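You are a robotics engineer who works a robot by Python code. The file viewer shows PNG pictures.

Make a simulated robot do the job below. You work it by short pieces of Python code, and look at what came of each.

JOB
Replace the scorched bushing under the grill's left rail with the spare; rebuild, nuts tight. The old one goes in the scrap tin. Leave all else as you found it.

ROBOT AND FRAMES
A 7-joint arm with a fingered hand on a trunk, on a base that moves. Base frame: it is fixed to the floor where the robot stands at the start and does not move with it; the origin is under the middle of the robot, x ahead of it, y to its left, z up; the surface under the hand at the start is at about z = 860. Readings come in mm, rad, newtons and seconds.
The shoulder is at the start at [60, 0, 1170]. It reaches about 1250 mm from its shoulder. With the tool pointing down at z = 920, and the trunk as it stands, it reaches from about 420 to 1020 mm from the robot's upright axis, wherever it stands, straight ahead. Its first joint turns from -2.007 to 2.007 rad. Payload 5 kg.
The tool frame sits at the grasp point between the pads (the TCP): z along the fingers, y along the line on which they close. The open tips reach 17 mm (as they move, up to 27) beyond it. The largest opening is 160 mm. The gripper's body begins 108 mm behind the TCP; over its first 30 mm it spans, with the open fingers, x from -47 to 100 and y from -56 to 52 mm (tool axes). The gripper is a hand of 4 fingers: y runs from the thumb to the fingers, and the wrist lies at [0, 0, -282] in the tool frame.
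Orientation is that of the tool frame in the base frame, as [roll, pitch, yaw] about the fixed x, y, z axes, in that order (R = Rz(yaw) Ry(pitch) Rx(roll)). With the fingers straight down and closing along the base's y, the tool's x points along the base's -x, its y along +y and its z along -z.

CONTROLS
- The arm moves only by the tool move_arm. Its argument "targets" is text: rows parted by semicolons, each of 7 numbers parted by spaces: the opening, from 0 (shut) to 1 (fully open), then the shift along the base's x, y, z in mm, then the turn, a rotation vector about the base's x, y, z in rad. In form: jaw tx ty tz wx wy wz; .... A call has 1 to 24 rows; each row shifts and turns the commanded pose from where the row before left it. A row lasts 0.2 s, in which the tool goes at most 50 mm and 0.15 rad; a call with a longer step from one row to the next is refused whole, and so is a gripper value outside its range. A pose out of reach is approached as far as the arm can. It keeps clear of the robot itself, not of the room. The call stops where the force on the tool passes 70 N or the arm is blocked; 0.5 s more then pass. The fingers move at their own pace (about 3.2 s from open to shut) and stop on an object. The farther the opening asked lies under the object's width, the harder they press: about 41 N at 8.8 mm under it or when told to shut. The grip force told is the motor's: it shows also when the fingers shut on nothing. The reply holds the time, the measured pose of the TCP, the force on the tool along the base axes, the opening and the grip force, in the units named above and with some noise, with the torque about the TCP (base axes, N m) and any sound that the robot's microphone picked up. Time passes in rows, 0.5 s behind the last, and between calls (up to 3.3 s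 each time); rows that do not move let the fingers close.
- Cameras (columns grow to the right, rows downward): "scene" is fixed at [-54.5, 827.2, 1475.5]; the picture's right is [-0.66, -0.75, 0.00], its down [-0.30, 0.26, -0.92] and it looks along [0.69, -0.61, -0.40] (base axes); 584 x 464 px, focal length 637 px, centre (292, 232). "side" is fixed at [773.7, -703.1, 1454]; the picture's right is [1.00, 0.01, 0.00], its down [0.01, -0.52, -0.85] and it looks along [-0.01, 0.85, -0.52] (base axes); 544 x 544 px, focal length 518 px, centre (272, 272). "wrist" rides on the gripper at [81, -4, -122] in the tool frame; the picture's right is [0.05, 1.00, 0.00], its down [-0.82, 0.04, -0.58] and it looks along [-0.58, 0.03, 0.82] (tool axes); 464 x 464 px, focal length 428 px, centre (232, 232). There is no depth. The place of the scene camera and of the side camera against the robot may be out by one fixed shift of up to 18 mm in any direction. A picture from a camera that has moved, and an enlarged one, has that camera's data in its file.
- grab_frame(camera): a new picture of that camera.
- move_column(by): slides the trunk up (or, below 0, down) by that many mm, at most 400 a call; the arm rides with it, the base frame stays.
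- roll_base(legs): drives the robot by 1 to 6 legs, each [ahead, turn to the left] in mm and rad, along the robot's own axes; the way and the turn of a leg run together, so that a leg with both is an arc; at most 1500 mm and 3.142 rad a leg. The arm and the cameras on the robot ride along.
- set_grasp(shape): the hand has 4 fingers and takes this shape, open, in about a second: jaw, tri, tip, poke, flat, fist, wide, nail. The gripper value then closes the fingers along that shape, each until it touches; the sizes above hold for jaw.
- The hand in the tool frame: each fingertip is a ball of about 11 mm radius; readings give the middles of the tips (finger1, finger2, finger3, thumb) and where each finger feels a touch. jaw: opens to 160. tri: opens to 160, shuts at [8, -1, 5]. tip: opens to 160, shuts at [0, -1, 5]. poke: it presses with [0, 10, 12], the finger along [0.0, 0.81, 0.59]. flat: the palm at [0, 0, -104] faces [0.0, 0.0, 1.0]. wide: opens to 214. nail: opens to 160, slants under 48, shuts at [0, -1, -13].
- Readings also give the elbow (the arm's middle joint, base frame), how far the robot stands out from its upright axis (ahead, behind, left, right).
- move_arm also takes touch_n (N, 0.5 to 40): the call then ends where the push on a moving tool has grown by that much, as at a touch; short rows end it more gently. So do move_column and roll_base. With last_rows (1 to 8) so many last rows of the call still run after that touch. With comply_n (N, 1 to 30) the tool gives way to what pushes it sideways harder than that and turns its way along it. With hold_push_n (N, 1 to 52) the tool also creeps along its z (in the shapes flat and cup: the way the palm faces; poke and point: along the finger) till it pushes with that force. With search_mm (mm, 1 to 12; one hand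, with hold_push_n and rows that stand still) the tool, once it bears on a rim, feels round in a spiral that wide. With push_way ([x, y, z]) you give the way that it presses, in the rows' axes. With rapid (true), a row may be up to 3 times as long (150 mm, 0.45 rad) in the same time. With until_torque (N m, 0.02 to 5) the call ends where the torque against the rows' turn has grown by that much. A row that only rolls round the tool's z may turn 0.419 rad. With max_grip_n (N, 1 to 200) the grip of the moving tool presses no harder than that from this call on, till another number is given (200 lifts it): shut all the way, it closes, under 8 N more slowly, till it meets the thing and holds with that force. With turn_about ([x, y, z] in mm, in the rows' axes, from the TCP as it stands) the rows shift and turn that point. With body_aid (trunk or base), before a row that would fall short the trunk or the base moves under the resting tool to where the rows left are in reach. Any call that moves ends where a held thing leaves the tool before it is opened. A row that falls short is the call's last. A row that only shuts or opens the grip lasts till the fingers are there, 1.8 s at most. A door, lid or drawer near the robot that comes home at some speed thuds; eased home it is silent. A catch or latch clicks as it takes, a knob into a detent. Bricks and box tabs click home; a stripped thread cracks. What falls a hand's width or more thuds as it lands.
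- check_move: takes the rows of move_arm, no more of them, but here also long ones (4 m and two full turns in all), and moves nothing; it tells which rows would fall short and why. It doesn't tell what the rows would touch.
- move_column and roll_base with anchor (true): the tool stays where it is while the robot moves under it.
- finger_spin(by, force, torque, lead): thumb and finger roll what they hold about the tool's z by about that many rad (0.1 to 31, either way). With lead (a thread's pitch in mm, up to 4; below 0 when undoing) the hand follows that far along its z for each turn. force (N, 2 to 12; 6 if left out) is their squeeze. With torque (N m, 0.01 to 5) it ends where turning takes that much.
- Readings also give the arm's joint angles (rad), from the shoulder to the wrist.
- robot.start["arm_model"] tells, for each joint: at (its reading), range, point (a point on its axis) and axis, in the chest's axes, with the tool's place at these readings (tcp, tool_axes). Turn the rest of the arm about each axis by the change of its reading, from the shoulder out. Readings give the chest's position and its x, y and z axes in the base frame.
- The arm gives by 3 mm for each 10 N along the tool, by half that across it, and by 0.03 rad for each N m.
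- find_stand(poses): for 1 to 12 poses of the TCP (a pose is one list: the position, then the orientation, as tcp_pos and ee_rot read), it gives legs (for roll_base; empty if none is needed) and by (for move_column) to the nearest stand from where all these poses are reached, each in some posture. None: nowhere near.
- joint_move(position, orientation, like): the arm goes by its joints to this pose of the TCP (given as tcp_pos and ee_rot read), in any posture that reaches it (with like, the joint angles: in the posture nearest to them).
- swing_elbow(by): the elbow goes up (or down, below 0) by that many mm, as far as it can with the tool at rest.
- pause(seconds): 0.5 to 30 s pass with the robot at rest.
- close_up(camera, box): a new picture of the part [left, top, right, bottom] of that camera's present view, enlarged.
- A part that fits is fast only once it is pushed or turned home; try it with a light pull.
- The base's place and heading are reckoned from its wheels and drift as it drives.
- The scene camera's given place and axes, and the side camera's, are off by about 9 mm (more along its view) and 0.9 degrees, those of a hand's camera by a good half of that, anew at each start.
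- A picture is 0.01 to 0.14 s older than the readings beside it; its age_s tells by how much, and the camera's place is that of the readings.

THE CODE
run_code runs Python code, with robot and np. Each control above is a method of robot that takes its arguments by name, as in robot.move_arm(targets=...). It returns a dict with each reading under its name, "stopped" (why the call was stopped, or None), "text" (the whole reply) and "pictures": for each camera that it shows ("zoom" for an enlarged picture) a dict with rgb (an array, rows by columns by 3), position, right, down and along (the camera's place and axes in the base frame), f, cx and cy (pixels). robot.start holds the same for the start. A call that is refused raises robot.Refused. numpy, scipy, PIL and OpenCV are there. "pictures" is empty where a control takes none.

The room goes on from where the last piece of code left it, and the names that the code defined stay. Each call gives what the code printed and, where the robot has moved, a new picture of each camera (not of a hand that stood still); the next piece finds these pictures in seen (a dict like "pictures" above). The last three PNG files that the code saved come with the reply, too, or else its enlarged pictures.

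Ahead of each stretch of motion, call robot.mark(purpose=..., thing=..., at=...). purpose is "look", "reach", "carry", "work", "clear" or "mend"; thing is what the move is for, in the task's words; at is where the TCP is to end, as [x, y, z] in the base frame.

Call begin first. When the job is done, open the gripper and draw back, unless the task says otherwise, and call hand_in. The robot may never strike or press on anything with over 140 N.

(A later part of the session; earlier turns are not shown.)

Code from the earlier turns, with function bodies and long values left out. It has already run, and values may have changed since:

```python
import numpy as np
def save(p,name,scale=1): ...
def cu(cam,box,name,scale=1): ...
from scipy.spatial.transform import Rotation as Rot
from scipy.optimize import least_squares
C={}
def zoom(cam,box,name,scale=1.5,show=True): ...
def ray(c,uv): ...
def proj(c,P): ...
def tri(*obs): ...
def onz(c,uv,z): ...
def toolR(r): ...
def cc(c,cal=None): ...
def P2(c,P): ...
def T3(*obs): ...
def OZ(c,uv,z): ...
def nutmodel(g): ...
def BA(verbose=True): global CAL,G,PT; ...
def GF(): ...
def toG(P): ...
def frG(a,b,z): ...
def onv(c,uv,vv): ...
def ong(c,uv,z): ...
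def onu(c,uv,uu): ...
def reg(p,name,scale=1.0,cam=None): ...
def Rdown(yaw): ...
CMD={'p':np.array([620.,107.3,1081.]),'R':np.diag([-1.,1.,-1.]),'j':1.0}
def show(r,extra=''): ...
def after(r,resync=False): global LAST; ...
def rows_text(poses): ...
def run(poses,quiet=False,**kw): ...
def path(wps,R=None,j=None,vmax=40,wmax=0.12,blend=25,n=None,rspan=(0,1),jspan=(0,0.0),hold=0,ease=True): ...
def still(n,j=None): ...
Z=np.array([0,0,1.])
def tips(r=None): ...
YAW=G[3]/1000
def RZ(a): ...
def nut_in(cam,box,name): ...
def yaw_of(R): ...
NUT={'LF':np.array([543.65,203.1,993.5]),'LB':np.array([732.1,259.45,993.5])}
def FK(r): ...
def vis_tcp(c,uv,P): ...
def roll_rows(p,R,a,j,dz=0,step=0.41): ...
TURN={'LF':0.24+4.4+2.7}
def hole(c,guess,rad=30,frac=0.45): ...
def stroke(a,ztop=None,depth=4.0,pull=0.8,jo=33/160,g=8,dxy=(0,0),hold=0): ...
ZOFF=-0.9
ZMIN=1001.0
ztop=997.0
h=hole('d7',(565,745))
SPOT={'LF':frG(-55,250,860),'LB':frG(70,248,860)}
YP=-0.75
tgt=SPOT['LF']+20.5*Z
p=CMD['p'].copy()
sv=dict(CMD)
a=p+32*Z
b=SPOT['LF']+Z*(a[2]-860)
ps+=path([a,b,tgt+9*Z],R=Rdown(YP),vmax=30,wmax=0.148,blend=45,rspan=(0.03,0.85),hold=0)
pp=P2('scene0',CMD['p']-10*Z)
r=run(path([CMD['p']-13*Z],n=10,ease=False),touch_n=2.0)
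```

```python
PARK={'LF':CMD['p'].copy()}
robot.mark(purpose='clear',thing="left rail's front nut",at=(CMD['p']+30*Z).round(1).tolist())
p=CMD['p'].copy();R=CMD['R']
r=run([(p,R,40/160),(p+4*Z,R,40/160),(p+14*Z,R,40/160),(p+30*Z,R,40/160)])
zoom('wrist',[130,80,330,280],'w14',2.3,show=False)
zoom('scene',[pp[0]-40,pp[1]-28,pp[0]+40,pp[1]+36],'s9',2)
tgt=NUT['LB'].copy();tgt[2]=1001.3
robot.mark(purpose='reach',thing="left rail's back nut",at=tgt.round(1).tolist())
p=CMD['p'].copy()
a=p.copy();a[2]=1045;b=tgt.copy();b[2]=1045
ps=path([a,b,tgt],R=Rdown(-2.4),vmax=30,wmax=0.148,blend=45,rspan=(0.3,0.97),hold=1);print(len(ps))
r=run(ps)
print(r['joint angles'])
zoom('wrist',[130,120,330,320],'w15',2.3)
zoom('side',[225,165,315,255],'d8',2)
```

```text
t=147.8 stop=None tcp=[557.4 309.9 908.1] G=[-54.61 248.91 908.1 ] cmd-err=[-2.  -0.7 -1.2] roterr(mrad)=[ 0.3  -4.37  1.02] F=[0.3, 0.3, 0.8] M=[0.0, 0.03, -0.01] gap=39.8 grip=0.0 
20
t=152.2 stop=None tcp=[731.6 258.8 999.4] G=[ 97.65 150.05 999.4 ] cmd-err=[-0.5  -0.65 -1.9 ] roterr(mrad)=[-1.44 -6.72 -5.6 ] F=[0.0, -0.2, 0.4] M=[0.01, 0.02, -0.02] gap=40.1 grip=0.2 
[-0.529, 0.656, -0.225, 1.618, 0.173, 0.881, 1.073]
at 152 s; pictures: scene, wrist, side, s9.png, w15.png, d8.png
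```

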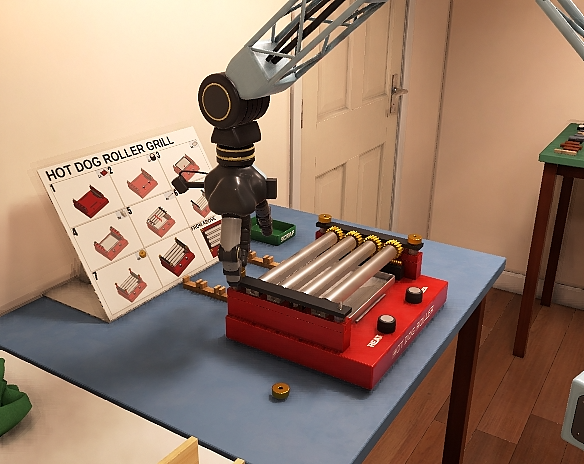

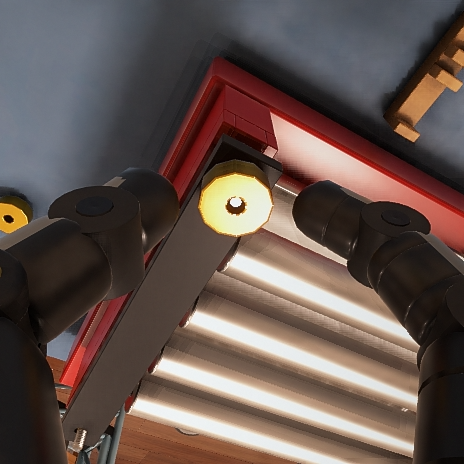

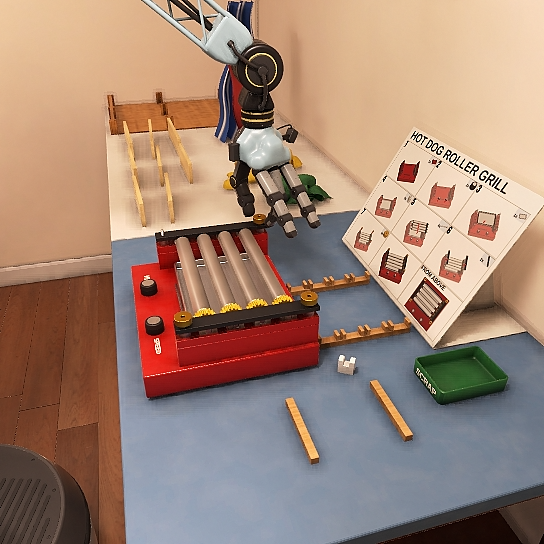

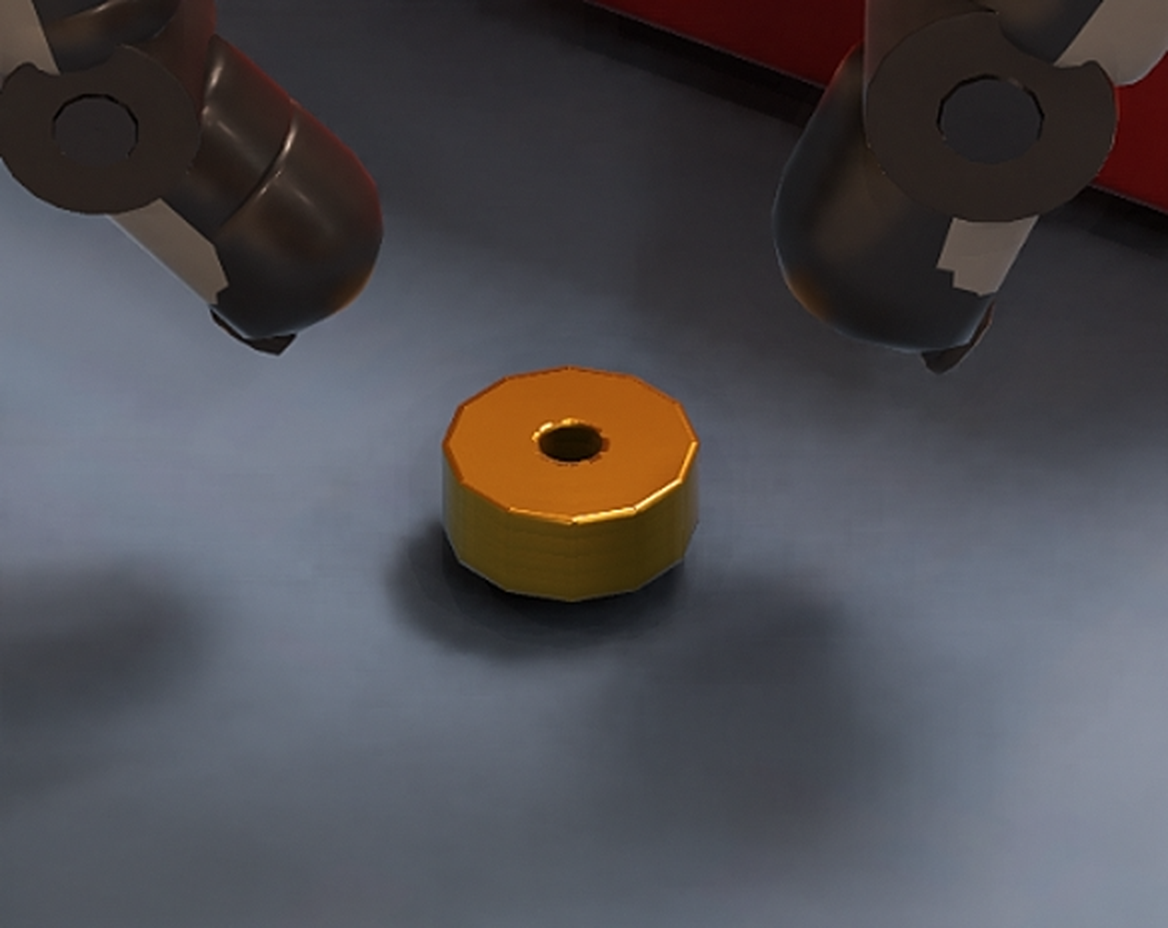

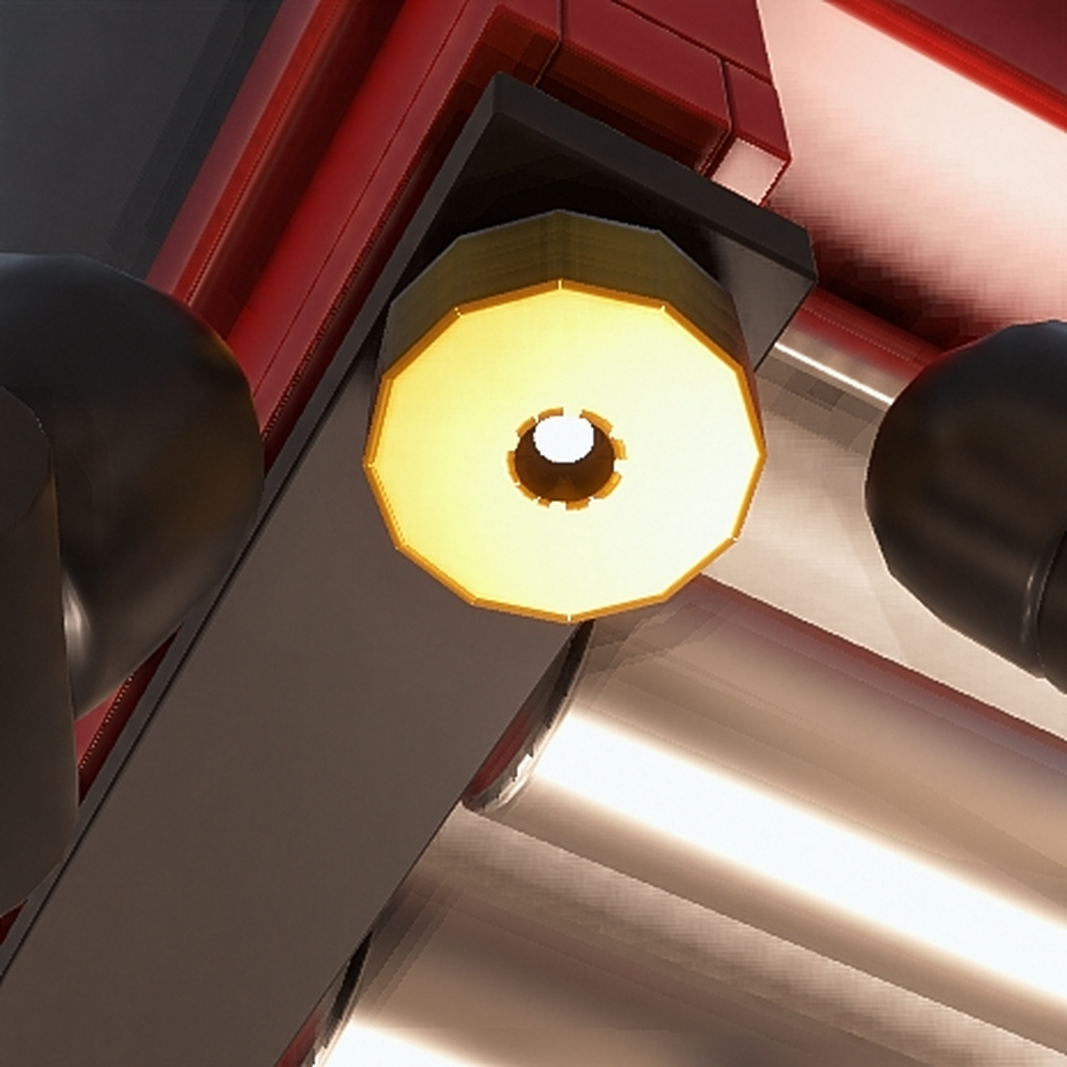

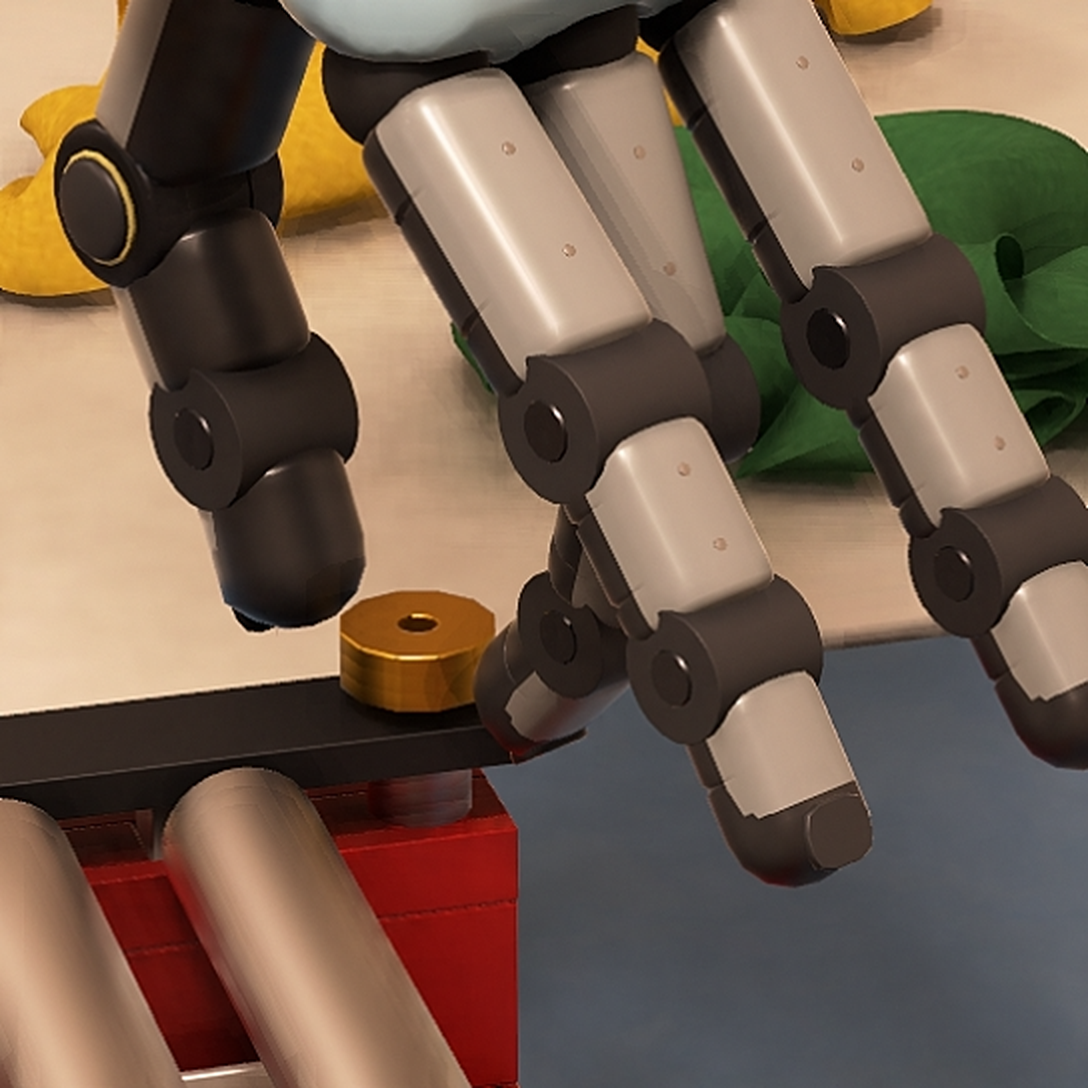

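```python
def toT(c,P): return (np.asarray(P)-C[c]['t'])@C[c]['R']
def fitnut(c,V,Rn=13.4,tilt=False):
    cam=cc(c);V=np.array(V,float);Rt=C[c]['R'];t=C[c]['t']
    def model(x):
        a=x[3]+np.arange(12)*np.pi/6
        L=np.stack([Rn*np.cos(a),Rn*np.sin(a),0*a],1)
        if tilt: L=Rot.from_rotvec([x[4],x[5],0]).apply(L)
        return proj(cam,t+(L+x[:3])@Rt.T)
    def res(x):
        M=model(x);i=np.argmin(np.linalg.norm(V[:,None]-M[None],axis=2),1);return (M[i]-V).ravel()
    best=min((least_squares(res,[*toT(c,OZ(c,V.mean(0),t[2]-5)),a]+([0,0] if tilt else [])) for a in(0,.17,.35)),key=lambda s:s.cost)
    return best.x,np.sqrt(2*best.cost/len(V))
V15=[(561,281),(665,305),(741,371),(767,455),(737,541),(663,602),(569,624),(472,604),(396,549),(363,464),(381,379),(456,310)]
V8=[(550,360),(656,391),(726,460),(745,550),(709,635),(627,689),(529,703),(432,677),(360,612),(333,527),(362,444),(441,383)]
V10=[(537,262),(645,275),(725,336),(762,420),(745,507),(679,572),(584,603),(486,592),(403,542),(364,463),(371,373),(436,299)]
V13=[(566,298),(670,327),(742,393),(733,558),(661,614),(565,634),(470,611),(397,554),(391,390),(464,326)]
V6=[(537,241),(597,259),(637,302),(648,359),(630,411),(585,448),(525,458),(468,440),(426,398),(414,342),(433,288),(478,251)]
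for n,V in(('w15',V15),('w8',V8),('w10',V10),('w13',V13),('w6',V6)):
    print(n,fitnut(n,V),fitnut(n,V,tilt=True),'tcp z',C[n]['t'][2])
print(hole('d8',(417,622)),onv('d8',hole('d8',(417,622)),150.5))
print('parked',OZ('s9',(570,441),874.2))
```

```text
w15 (array([ 0.34, -0.39,  5.16,  0.44]), np.float64(1.532345222504349)) (array([ 0.49, -0.4 ,  4.92, -0.08,  0.  ,  0.01]), np.float64(1.465500951246372)) tcp z 999.3501136919999
w8 (array([-2.07, -1.9 , -0.8 ,  0.  ]), np.float64(2.2972723835269067)) (array([-2.19, -1.9 , -0.63, -0.  , -0.02, -0.  ]), np.float64(2.0230041000392145)) tcp z 993.6492290880001
w10 (array([ 1.32, -0.62,  6.07,  0.34]), np.float64(1.570219210924742)) (array([ 1.46, -0.62,  5.84, -0.18,  0.  ,  0.01]), np.float64(1.5082082030558739)) tcp z 1001.884112132
w13 (array([-2.2 , -0.12,  7.44, -0.05]), np.float64(1.9867003035501767)) (array([-1.75, -0.16,  6.72, -0.06, -0.02,  0.02]), np.float64(1.421276091130956)) tcp z 889.2059846359999
w6 (array([ 1.77,  1.29, 47.17,  0.  ]), np.float64(2.6985171818545832)) (array([ 1.5 ,  1.3 , 47.76, -0.01, -0.06, -0.02]), np.float64(2.1182672690060995)) tcp z 1044.1912632
[417.06 624.65] [ 98.38 150.5  993.01]
parked [558.48 311.06 874.2 ]
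at 152 s; pictures: none, as the robot has not moved
```

```python
robot.mark(purpose='work',thing="left rail's back nut",at=CMD['p'].round(1).tolist())
p=CMD['p']+0.5*Z;R=CMD['R']
ps=[(p,R,33/160),(p,R,0.0),(p,RZ(0.1)@R,0.0),(p,RZ(0.3)@R,0.0)]+roll_rows(p,RZ(0.3)@R,3.6,0.0)
r=run(ps,max_grip_n=12);print(r['joint angles'],r.get('touch'))
TURN['LB']=3.9
def riseLB(guess=620):
    zoom('side',[225,165,315,255],'d9',2)
    h=hole('d9',(417,guess));g=onv('d9',h,150.5);print('turns',TURN['LB']/6.283,h,g);return g[2]
riseLB()
zoom('wrist',[130,120,330,320],'w16',2.3)
```

```text
t=156.6 stop=None tcp=[ 729.   260.1 1001.4] G=[  95.53  152.04 1001.4 ] cmd-err=[-3.1   0.65 -0.4 ] roterr(mrad)=[-4.1  -1.32  5.6 ] F=[0.1, 3.6, 0.6] M=[0.04, -0.04, -0.03] gap=19.8 grip=11.8 
[0.105, 0.763, 0.707, 1.613, -0.574, 0.983, -2.283] [None, [-0.2, 12.5, 6.3], None, [-1.0, -13.6, 6.6]]
turns 0.6207225847525067 [417.89 621.2 ] [ 98.53 150.5  993.63]
at 157 s; pictures: scene, wrist, side, d9.png, w16.png
```

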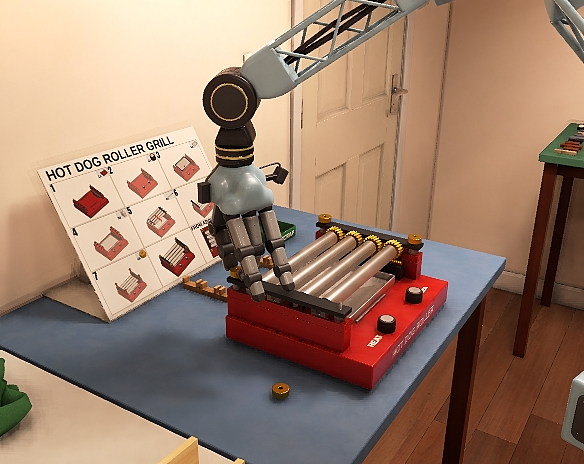

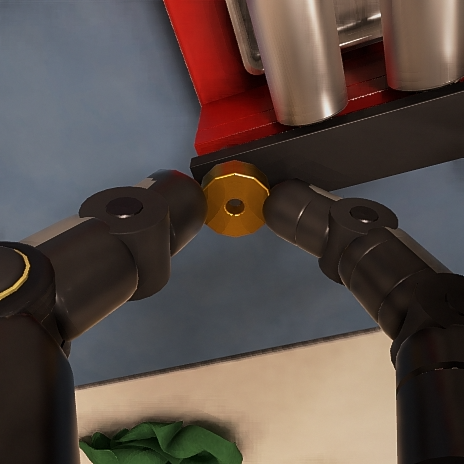

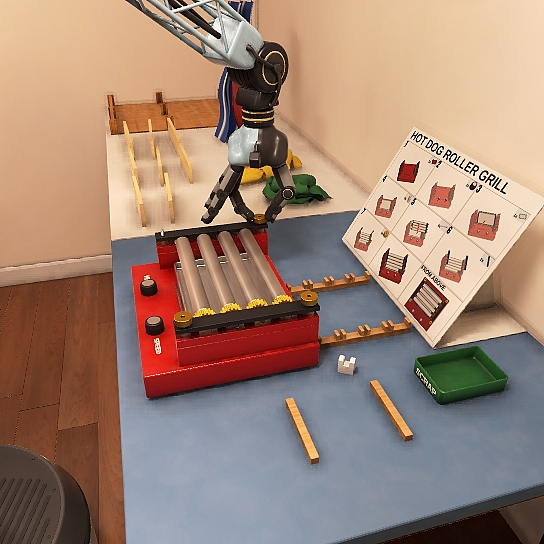

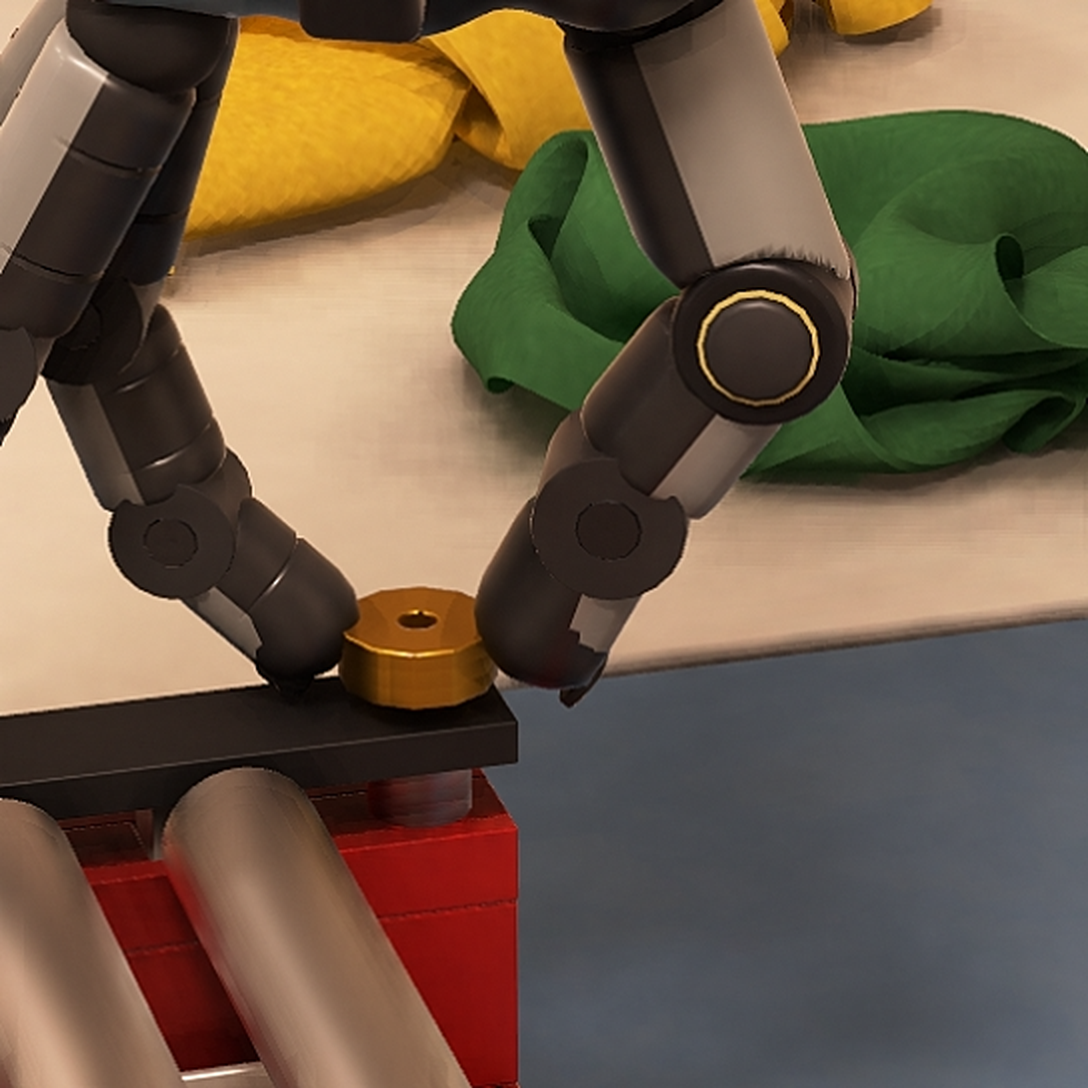

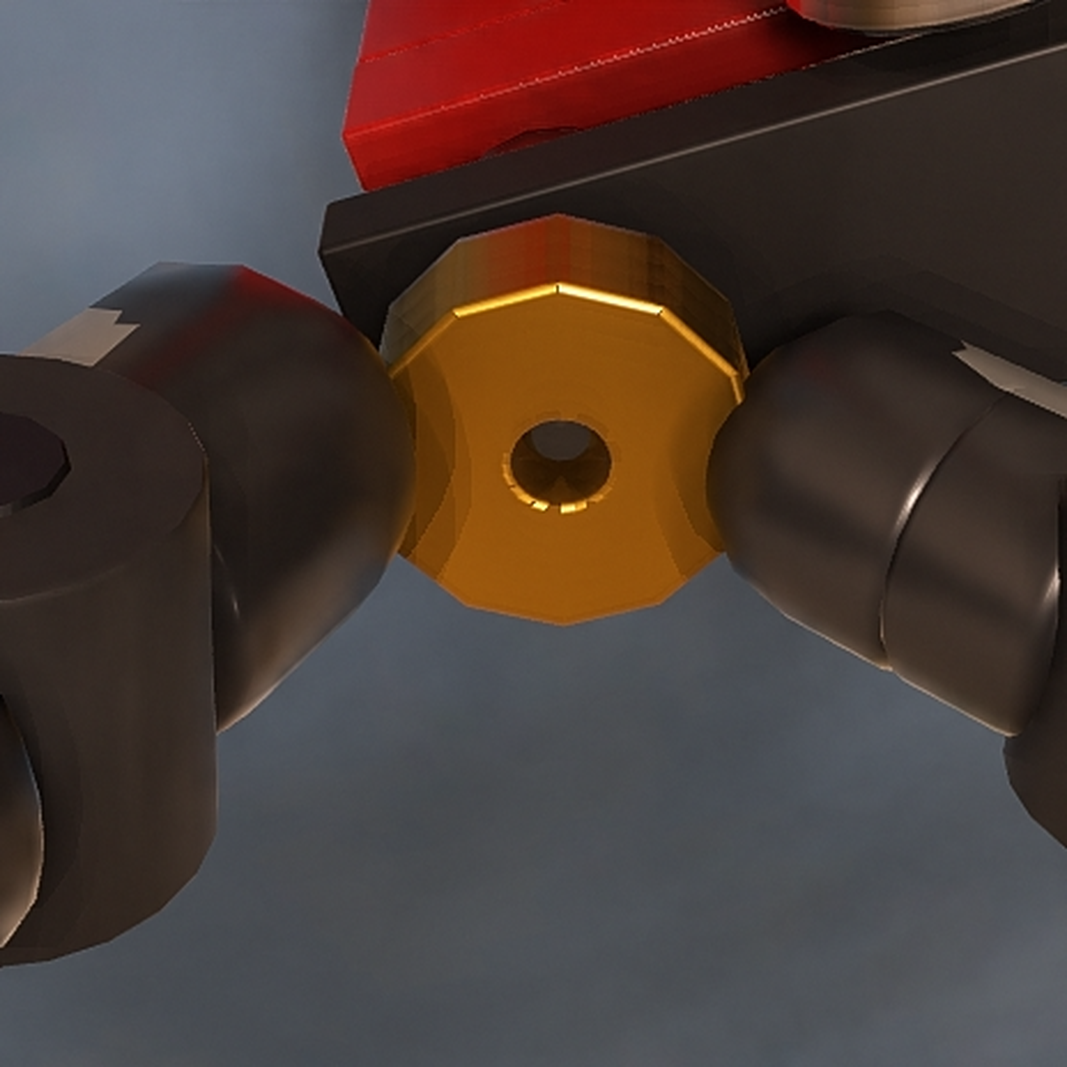

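```python
ZOFF=0.7;ZMIN=1001.0
z0=993.01
for i in range(5):
    zt_=993.5+TURN['LB']/6.283
    last=TURN['LB']/6.283>3.2
    r=stroke(4.5,zt_,depth=6.2 if TURN['LB']/6.283>2.5 else 5,pull=2.0 if last else 0.0,g=10 if last else 8,dxy=(0.3,0.5) if i==0 else (0,0));TURN['LB']+=4.5
    if r['stopped']: break
    z=riseLB(624-5.55*TURN['LB']/6.283-(8 if last else 0))
    if z-z0>TURN['LB']/6.283+0.8: print('free');break
zoom('wrist',[130,120,330,320],'w16',2.3)
```

```text
t=164.6 stop=None tcp=[ 729.4  259.7 1001.7] G=[  95.8   151.55 1001.7 ] cmd-err=[-3.   -0.25 -0.72] roterr(mrad)=[-5.1  -1.24  1.6 ] F=[1.2, 1.8, 0.5] M=[0.0, -0.04, -0.04] gap=21.8 grip=8.0 
    [0.106, 0.764, 0.71, 1.611, -0.578, 0.986, -2.276] [None, [2.8, 12.5, 5.9], None, [-1.6, -13.4, 5.6]]
turns 1.33694095177463 [417.05 617.23] [ 98.39 150.5  994.38]
t=172.3 stop=None tcp=[ 729.9  260.2 1001.4] G=[  96.42  151.88 1001.4 ] cmd-err=[-2.5   0.25 -1.02] roterr(mrad)=[-6.94  1.09 -1.41] F=[-1.2, 1.0, -2.3] M=[0.0, -0.02, -0.02] gap=22.7 grip=8.0 
    [0.094, 0.759, 0.695, 1.607, -0.564, 0.988, -2.281] [None, [-0.3, 11.8, 5.4], None, [1.3, -13.0, 6.7]]
turns 2.053159318796753 [416.59 613.55] [ 98.32 150.5  995.07]
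t=179.9 stop=None tcp=[ 731.1  259.6 1002.5] G=[  97.4   150.96 1002.5 ] cmd-err=[-1.3  -0.35  0.08] roterr(mrad)=[-6.88  2.06  7.59] F=[-1.0, 2.3, -0.8] M=[0.02, 0.02, 0.0] gap=22.9 grip=7.6 
    [0.105, 0.763, 0.709, 1.607, -0.571, 0.993, -2.288] [None, [0.3, 13.1, 5.5], None, [-2.3, -13.6, 6.3]]
turns 2.769377685818876 [416.28 609.62] [ 98.27 150.5  995.8 ]
t=187.6 stop=None tcp=[ 730.2  258.9 1004.2] G=[  96.34  150.55 1004.2 ] cmd-err=[-2.2  -1.05  0.31] roterr(mrad)=[-7.94  1.17 -2.41] F=[-0.2, -0.8, 2.2] M=[0.0, 0.01, -0.02] gap=22.1 grip=7.7 
    [0.103, 0.761, 0.709, 1.606, -0.572, 0.997, -2.276] [None, [-1.1, 13.1, 6.9], None, [0.3, -14.0, 8.5]]
turns 3.4855960528409993 [416.02 605.9 ] [ 98.24 150.5  996.49]
t=195.4 stop=None tcp=[ 731.3  259.8 1007.2] G=[  97.65  151.1  1007.2 ] cmd-err=[-1.1  -0.15  0.6 ] roterr(mrad)=[2.1  1.45 6.59] F=[-1.9, 1.0, 1.7] M=[0.04, -0.02, -0.03] gap=20.4 grip=10.5 
    [0.103, 0.756, 0.703, 1.606, -0.557, 0.991, -2.299] [None, [0.2, 10.5, 7.7], None, [-0.1, -13.9, 9.3]]
turns 4.201814419863123 [422.31 598.13] [ 99.34 150.5  997.78]
at 195 s; pictures: scene, wrist, side, d9.png, w16.png
```

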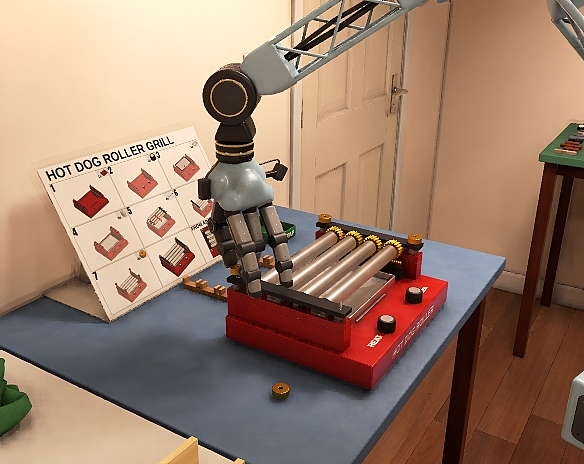

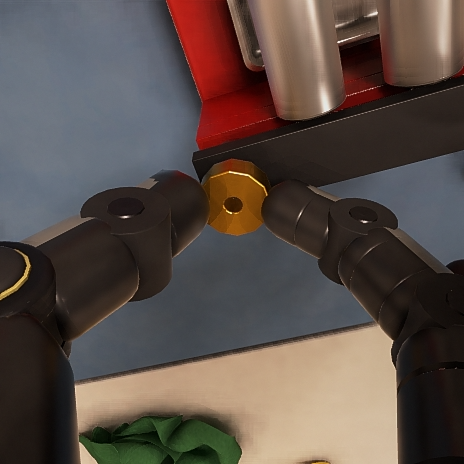

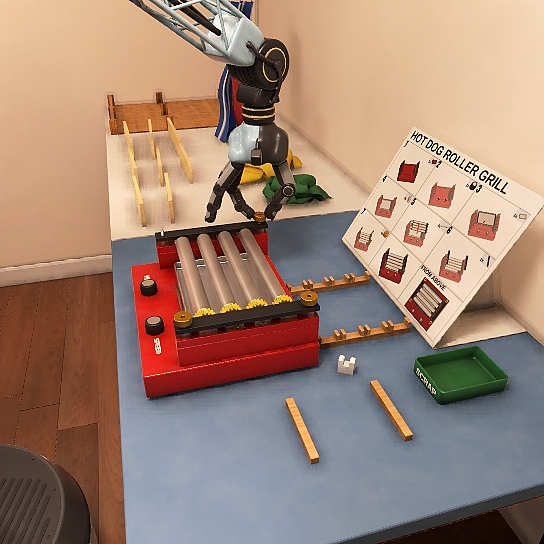

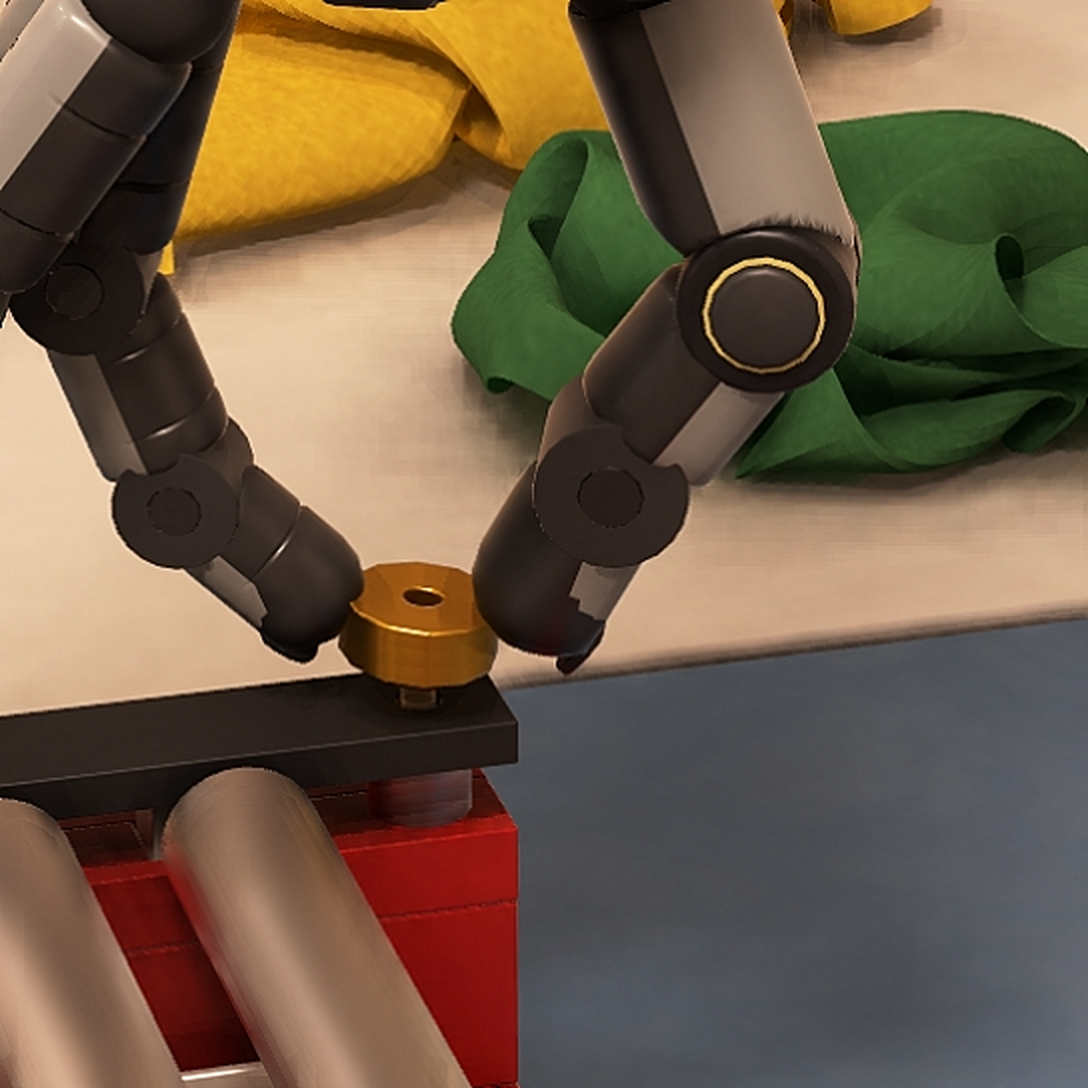

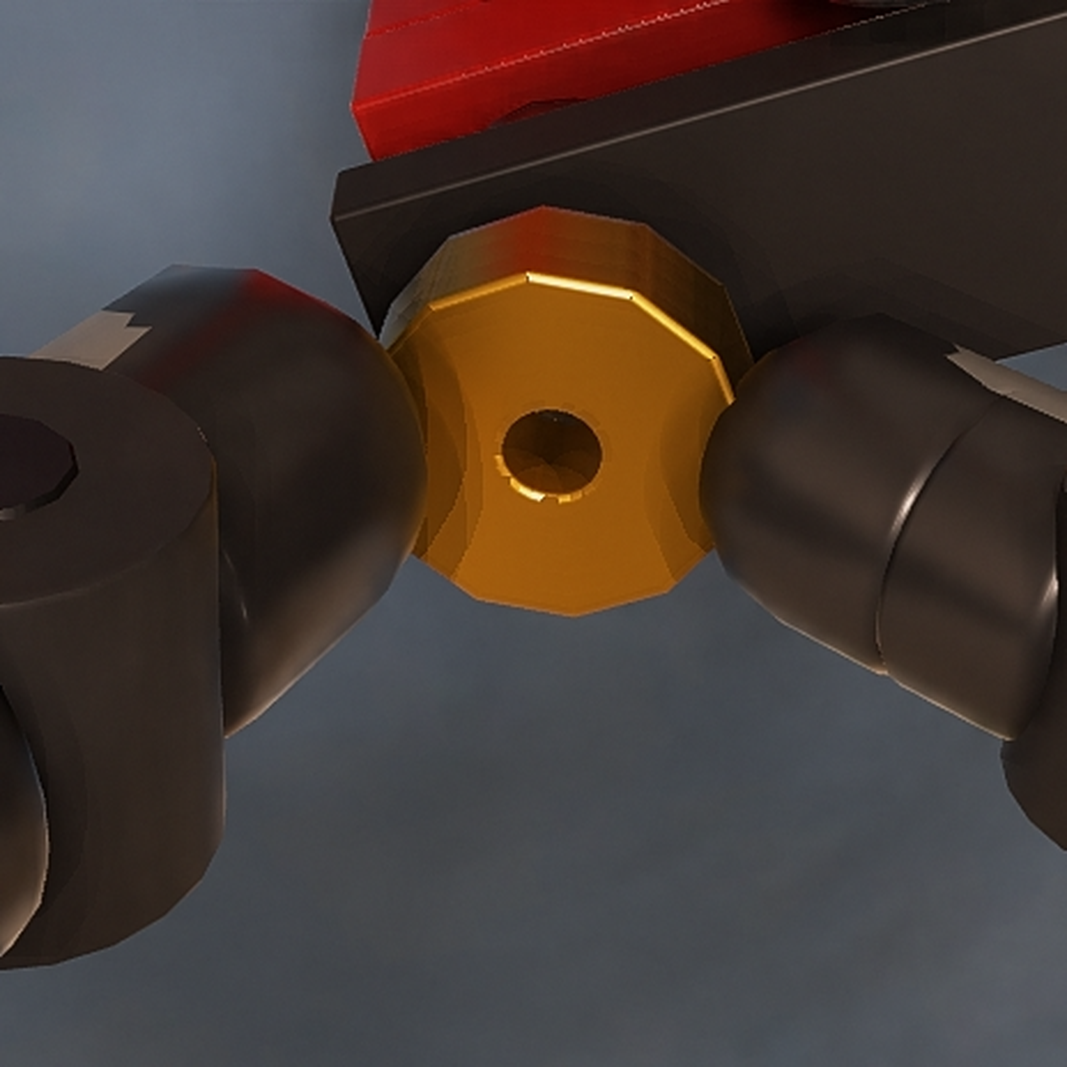

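```python
robot.mark(purpose='mend',thing="left rail's back nut",at=(CMD['p']-4.4*Z).round(1).tolist())
p=CMD['p'];R=CMD['R'];q=p-4.6*Z
r=run([(p,R,32/160),(q,R,32/160),(q,R,32/160),(q,R,0.0),(q,R,0.0),(q+1.5*Z,RZ(0.1)@R,0.0),(q+3.5*Z,RZ(0.15)@R,0.0)],max_grip_n=10)
print(r.get('touch'))
riseLB(583)
zoom('wrist',[130,120,330,320],'w16',2.3)
```

```text
t=198.9 stop=None tcp=[ 731.8  259.3 1003.9] G=[  97.98  150.47 1003.9 ] cmd-err=[-0.6  -0.65 -1.6 ] roterr(mrad)=[ 0.72  3.66 -3.41] F=[0.8, 0.2, -1.0] M=[-0.04, 0.0, -0.02] gap=21.2 grip=9.6 
[None, [0.3, 13.5, 6.3], None, [0.1, -13.0, 4.3]]
turns 4.201814419863123 [415.1  575.25] [  98.14  150.5  1002.14]
at 199 s; pictures: scene, wrist, side, d9.png, w16.png
```

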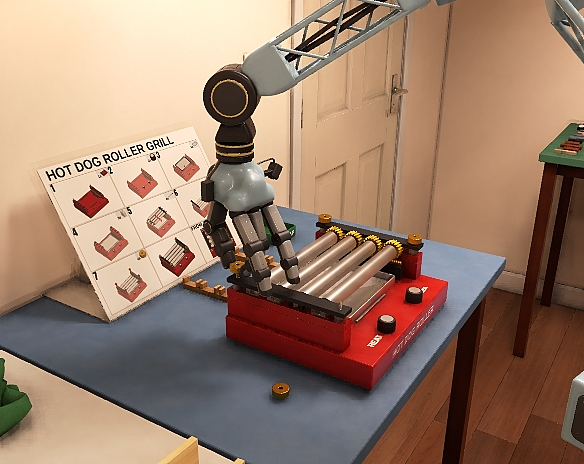

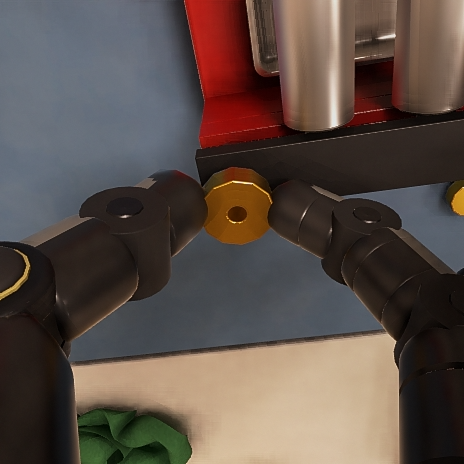

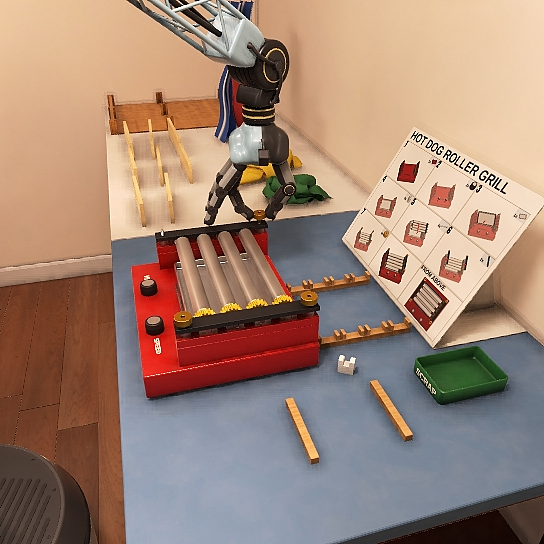

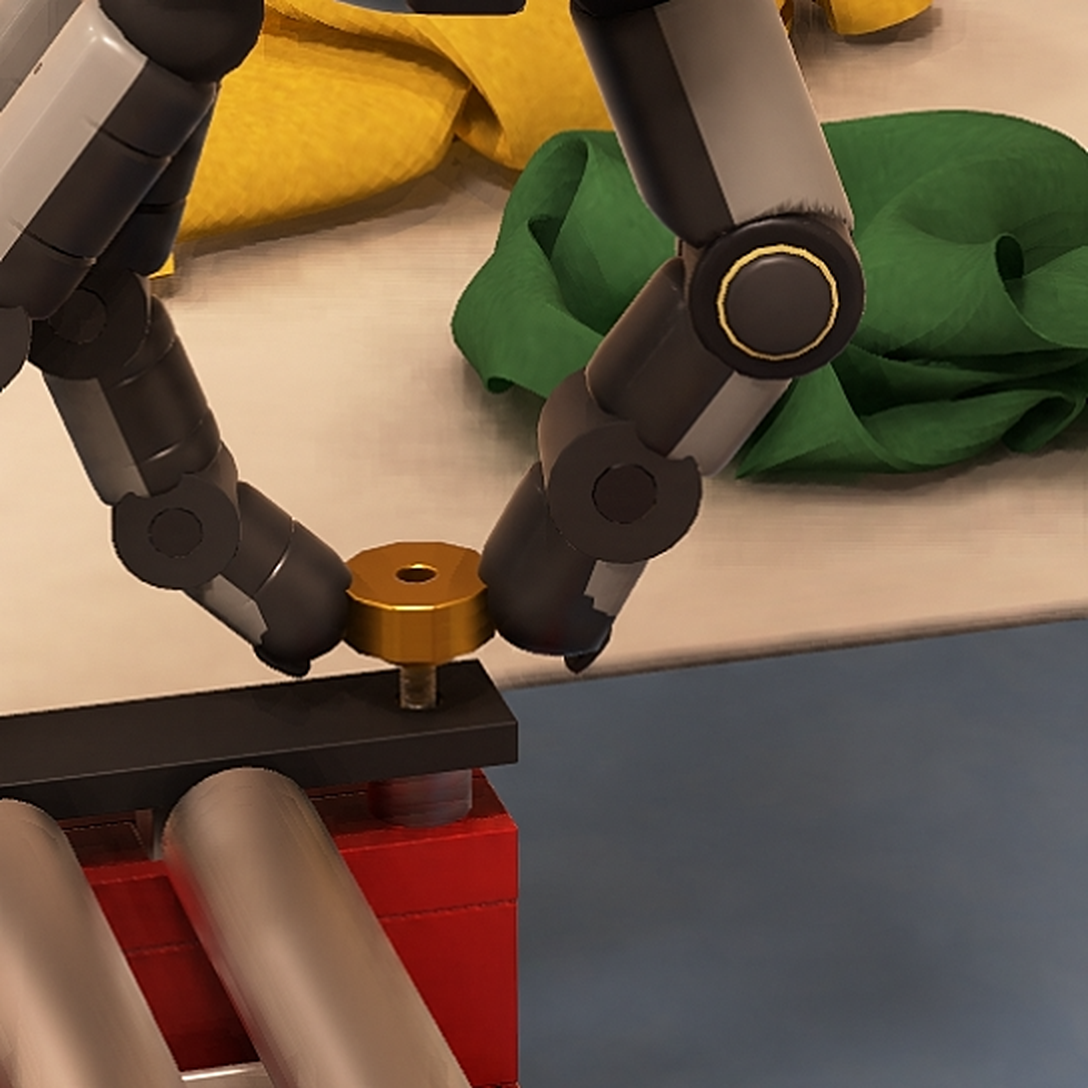

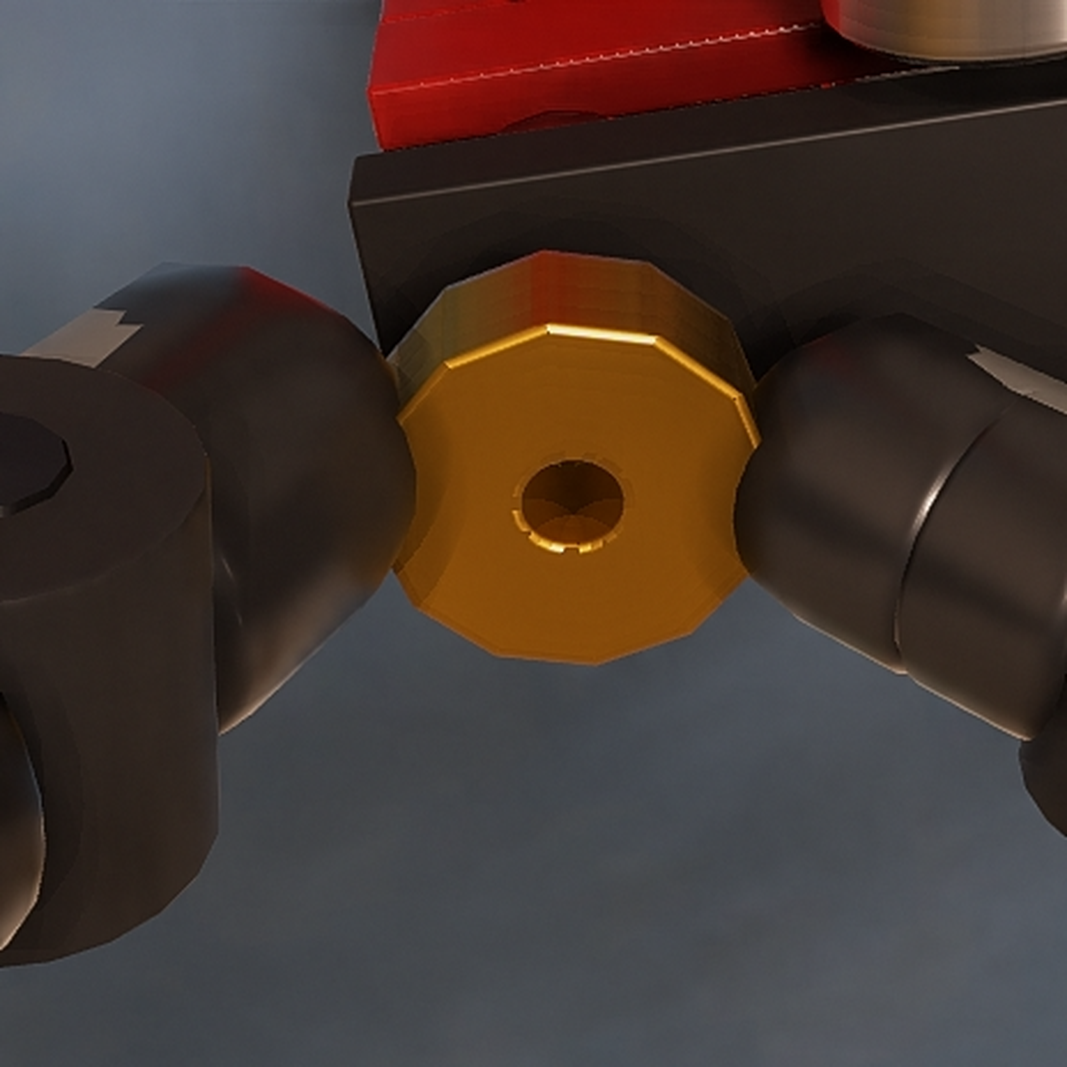

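```python
SPOT['LB']=frG(60,252,860)
tgt=SPOT['LB']+20.5*Z
robot.mark(purpose='carry',thing="left rail's back nut",at=tgt.round(1).tolist())
p=CMD['p'].copy()
ps=path([p+7*Z],n=2,ease=False)
sv=dict(CMD);CMD['p']=ps[-1][0]
a=p+32*Z;b=SPOT['LB']+Z*(a[2]-860)
ps+=path([a,b,tgt+7*Z],R=Rdown(YAW),vmax=28,wmax=0.148,blend=45,rspan=(0.03,0.7))
CMD.update(sv);print(len(ps))
r=run(ps,max_grip_n=10)
r=run(path([CMD['p']-11*Z],n=9,ease=False),touch_n=2.0)
print(r.get('touch'),r['fingertips'])
pb=P2('scene0',CMD['p']-10*Z);zoom('scene',[pb[0]-40,pb[1]-32,pb[0]+40,pb[1]+32],'s10',2)
zoom('wrist',[130,120,330,320],'w17',2.3)
```

```text
18
t=203.0 stop=None tcp=[665.1 345.6 886.5] G=[ 58.8  252.26 886.5 ] cmd-err=[-1.23 -0.09 -1.  ] roterr(mrad)=[ 0.49  7.45 -1.94] F=[-0.4, -0.3, -0.2] M=[0.0, -0.02, -0.05] gap=21.2 grip=9.9 
t=205.4 stop=stopped in row 9: the force on the tool changed by as much as was asked; the commanded pose now lies on the row's line, as far along as the tool got tcp=[665.3 344.7 879.4] G=[ 58.73 251.34 879.4 ] cmd-err=[-1.03 -0.99  2.9 ] roterr(mrad)=[-1.43  6.88 -1.93] F=[-0.8, -0.9, 1.6] M=[0.02, -0.02, 0.02] gap=21.2 grip=10.0 
[None, [-0.4, 13.5, 5.6], None, [0.0, -14.1, 5.1]] [[30.2, 94.7, 3.8], [0.4, 21.2, 6.1], [-30.7, 94.9, 4.2], [-0.3, -21.8, 4.2]]
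at 205 s; pictures: scene, wrist, side, s10.png, w17.png
```

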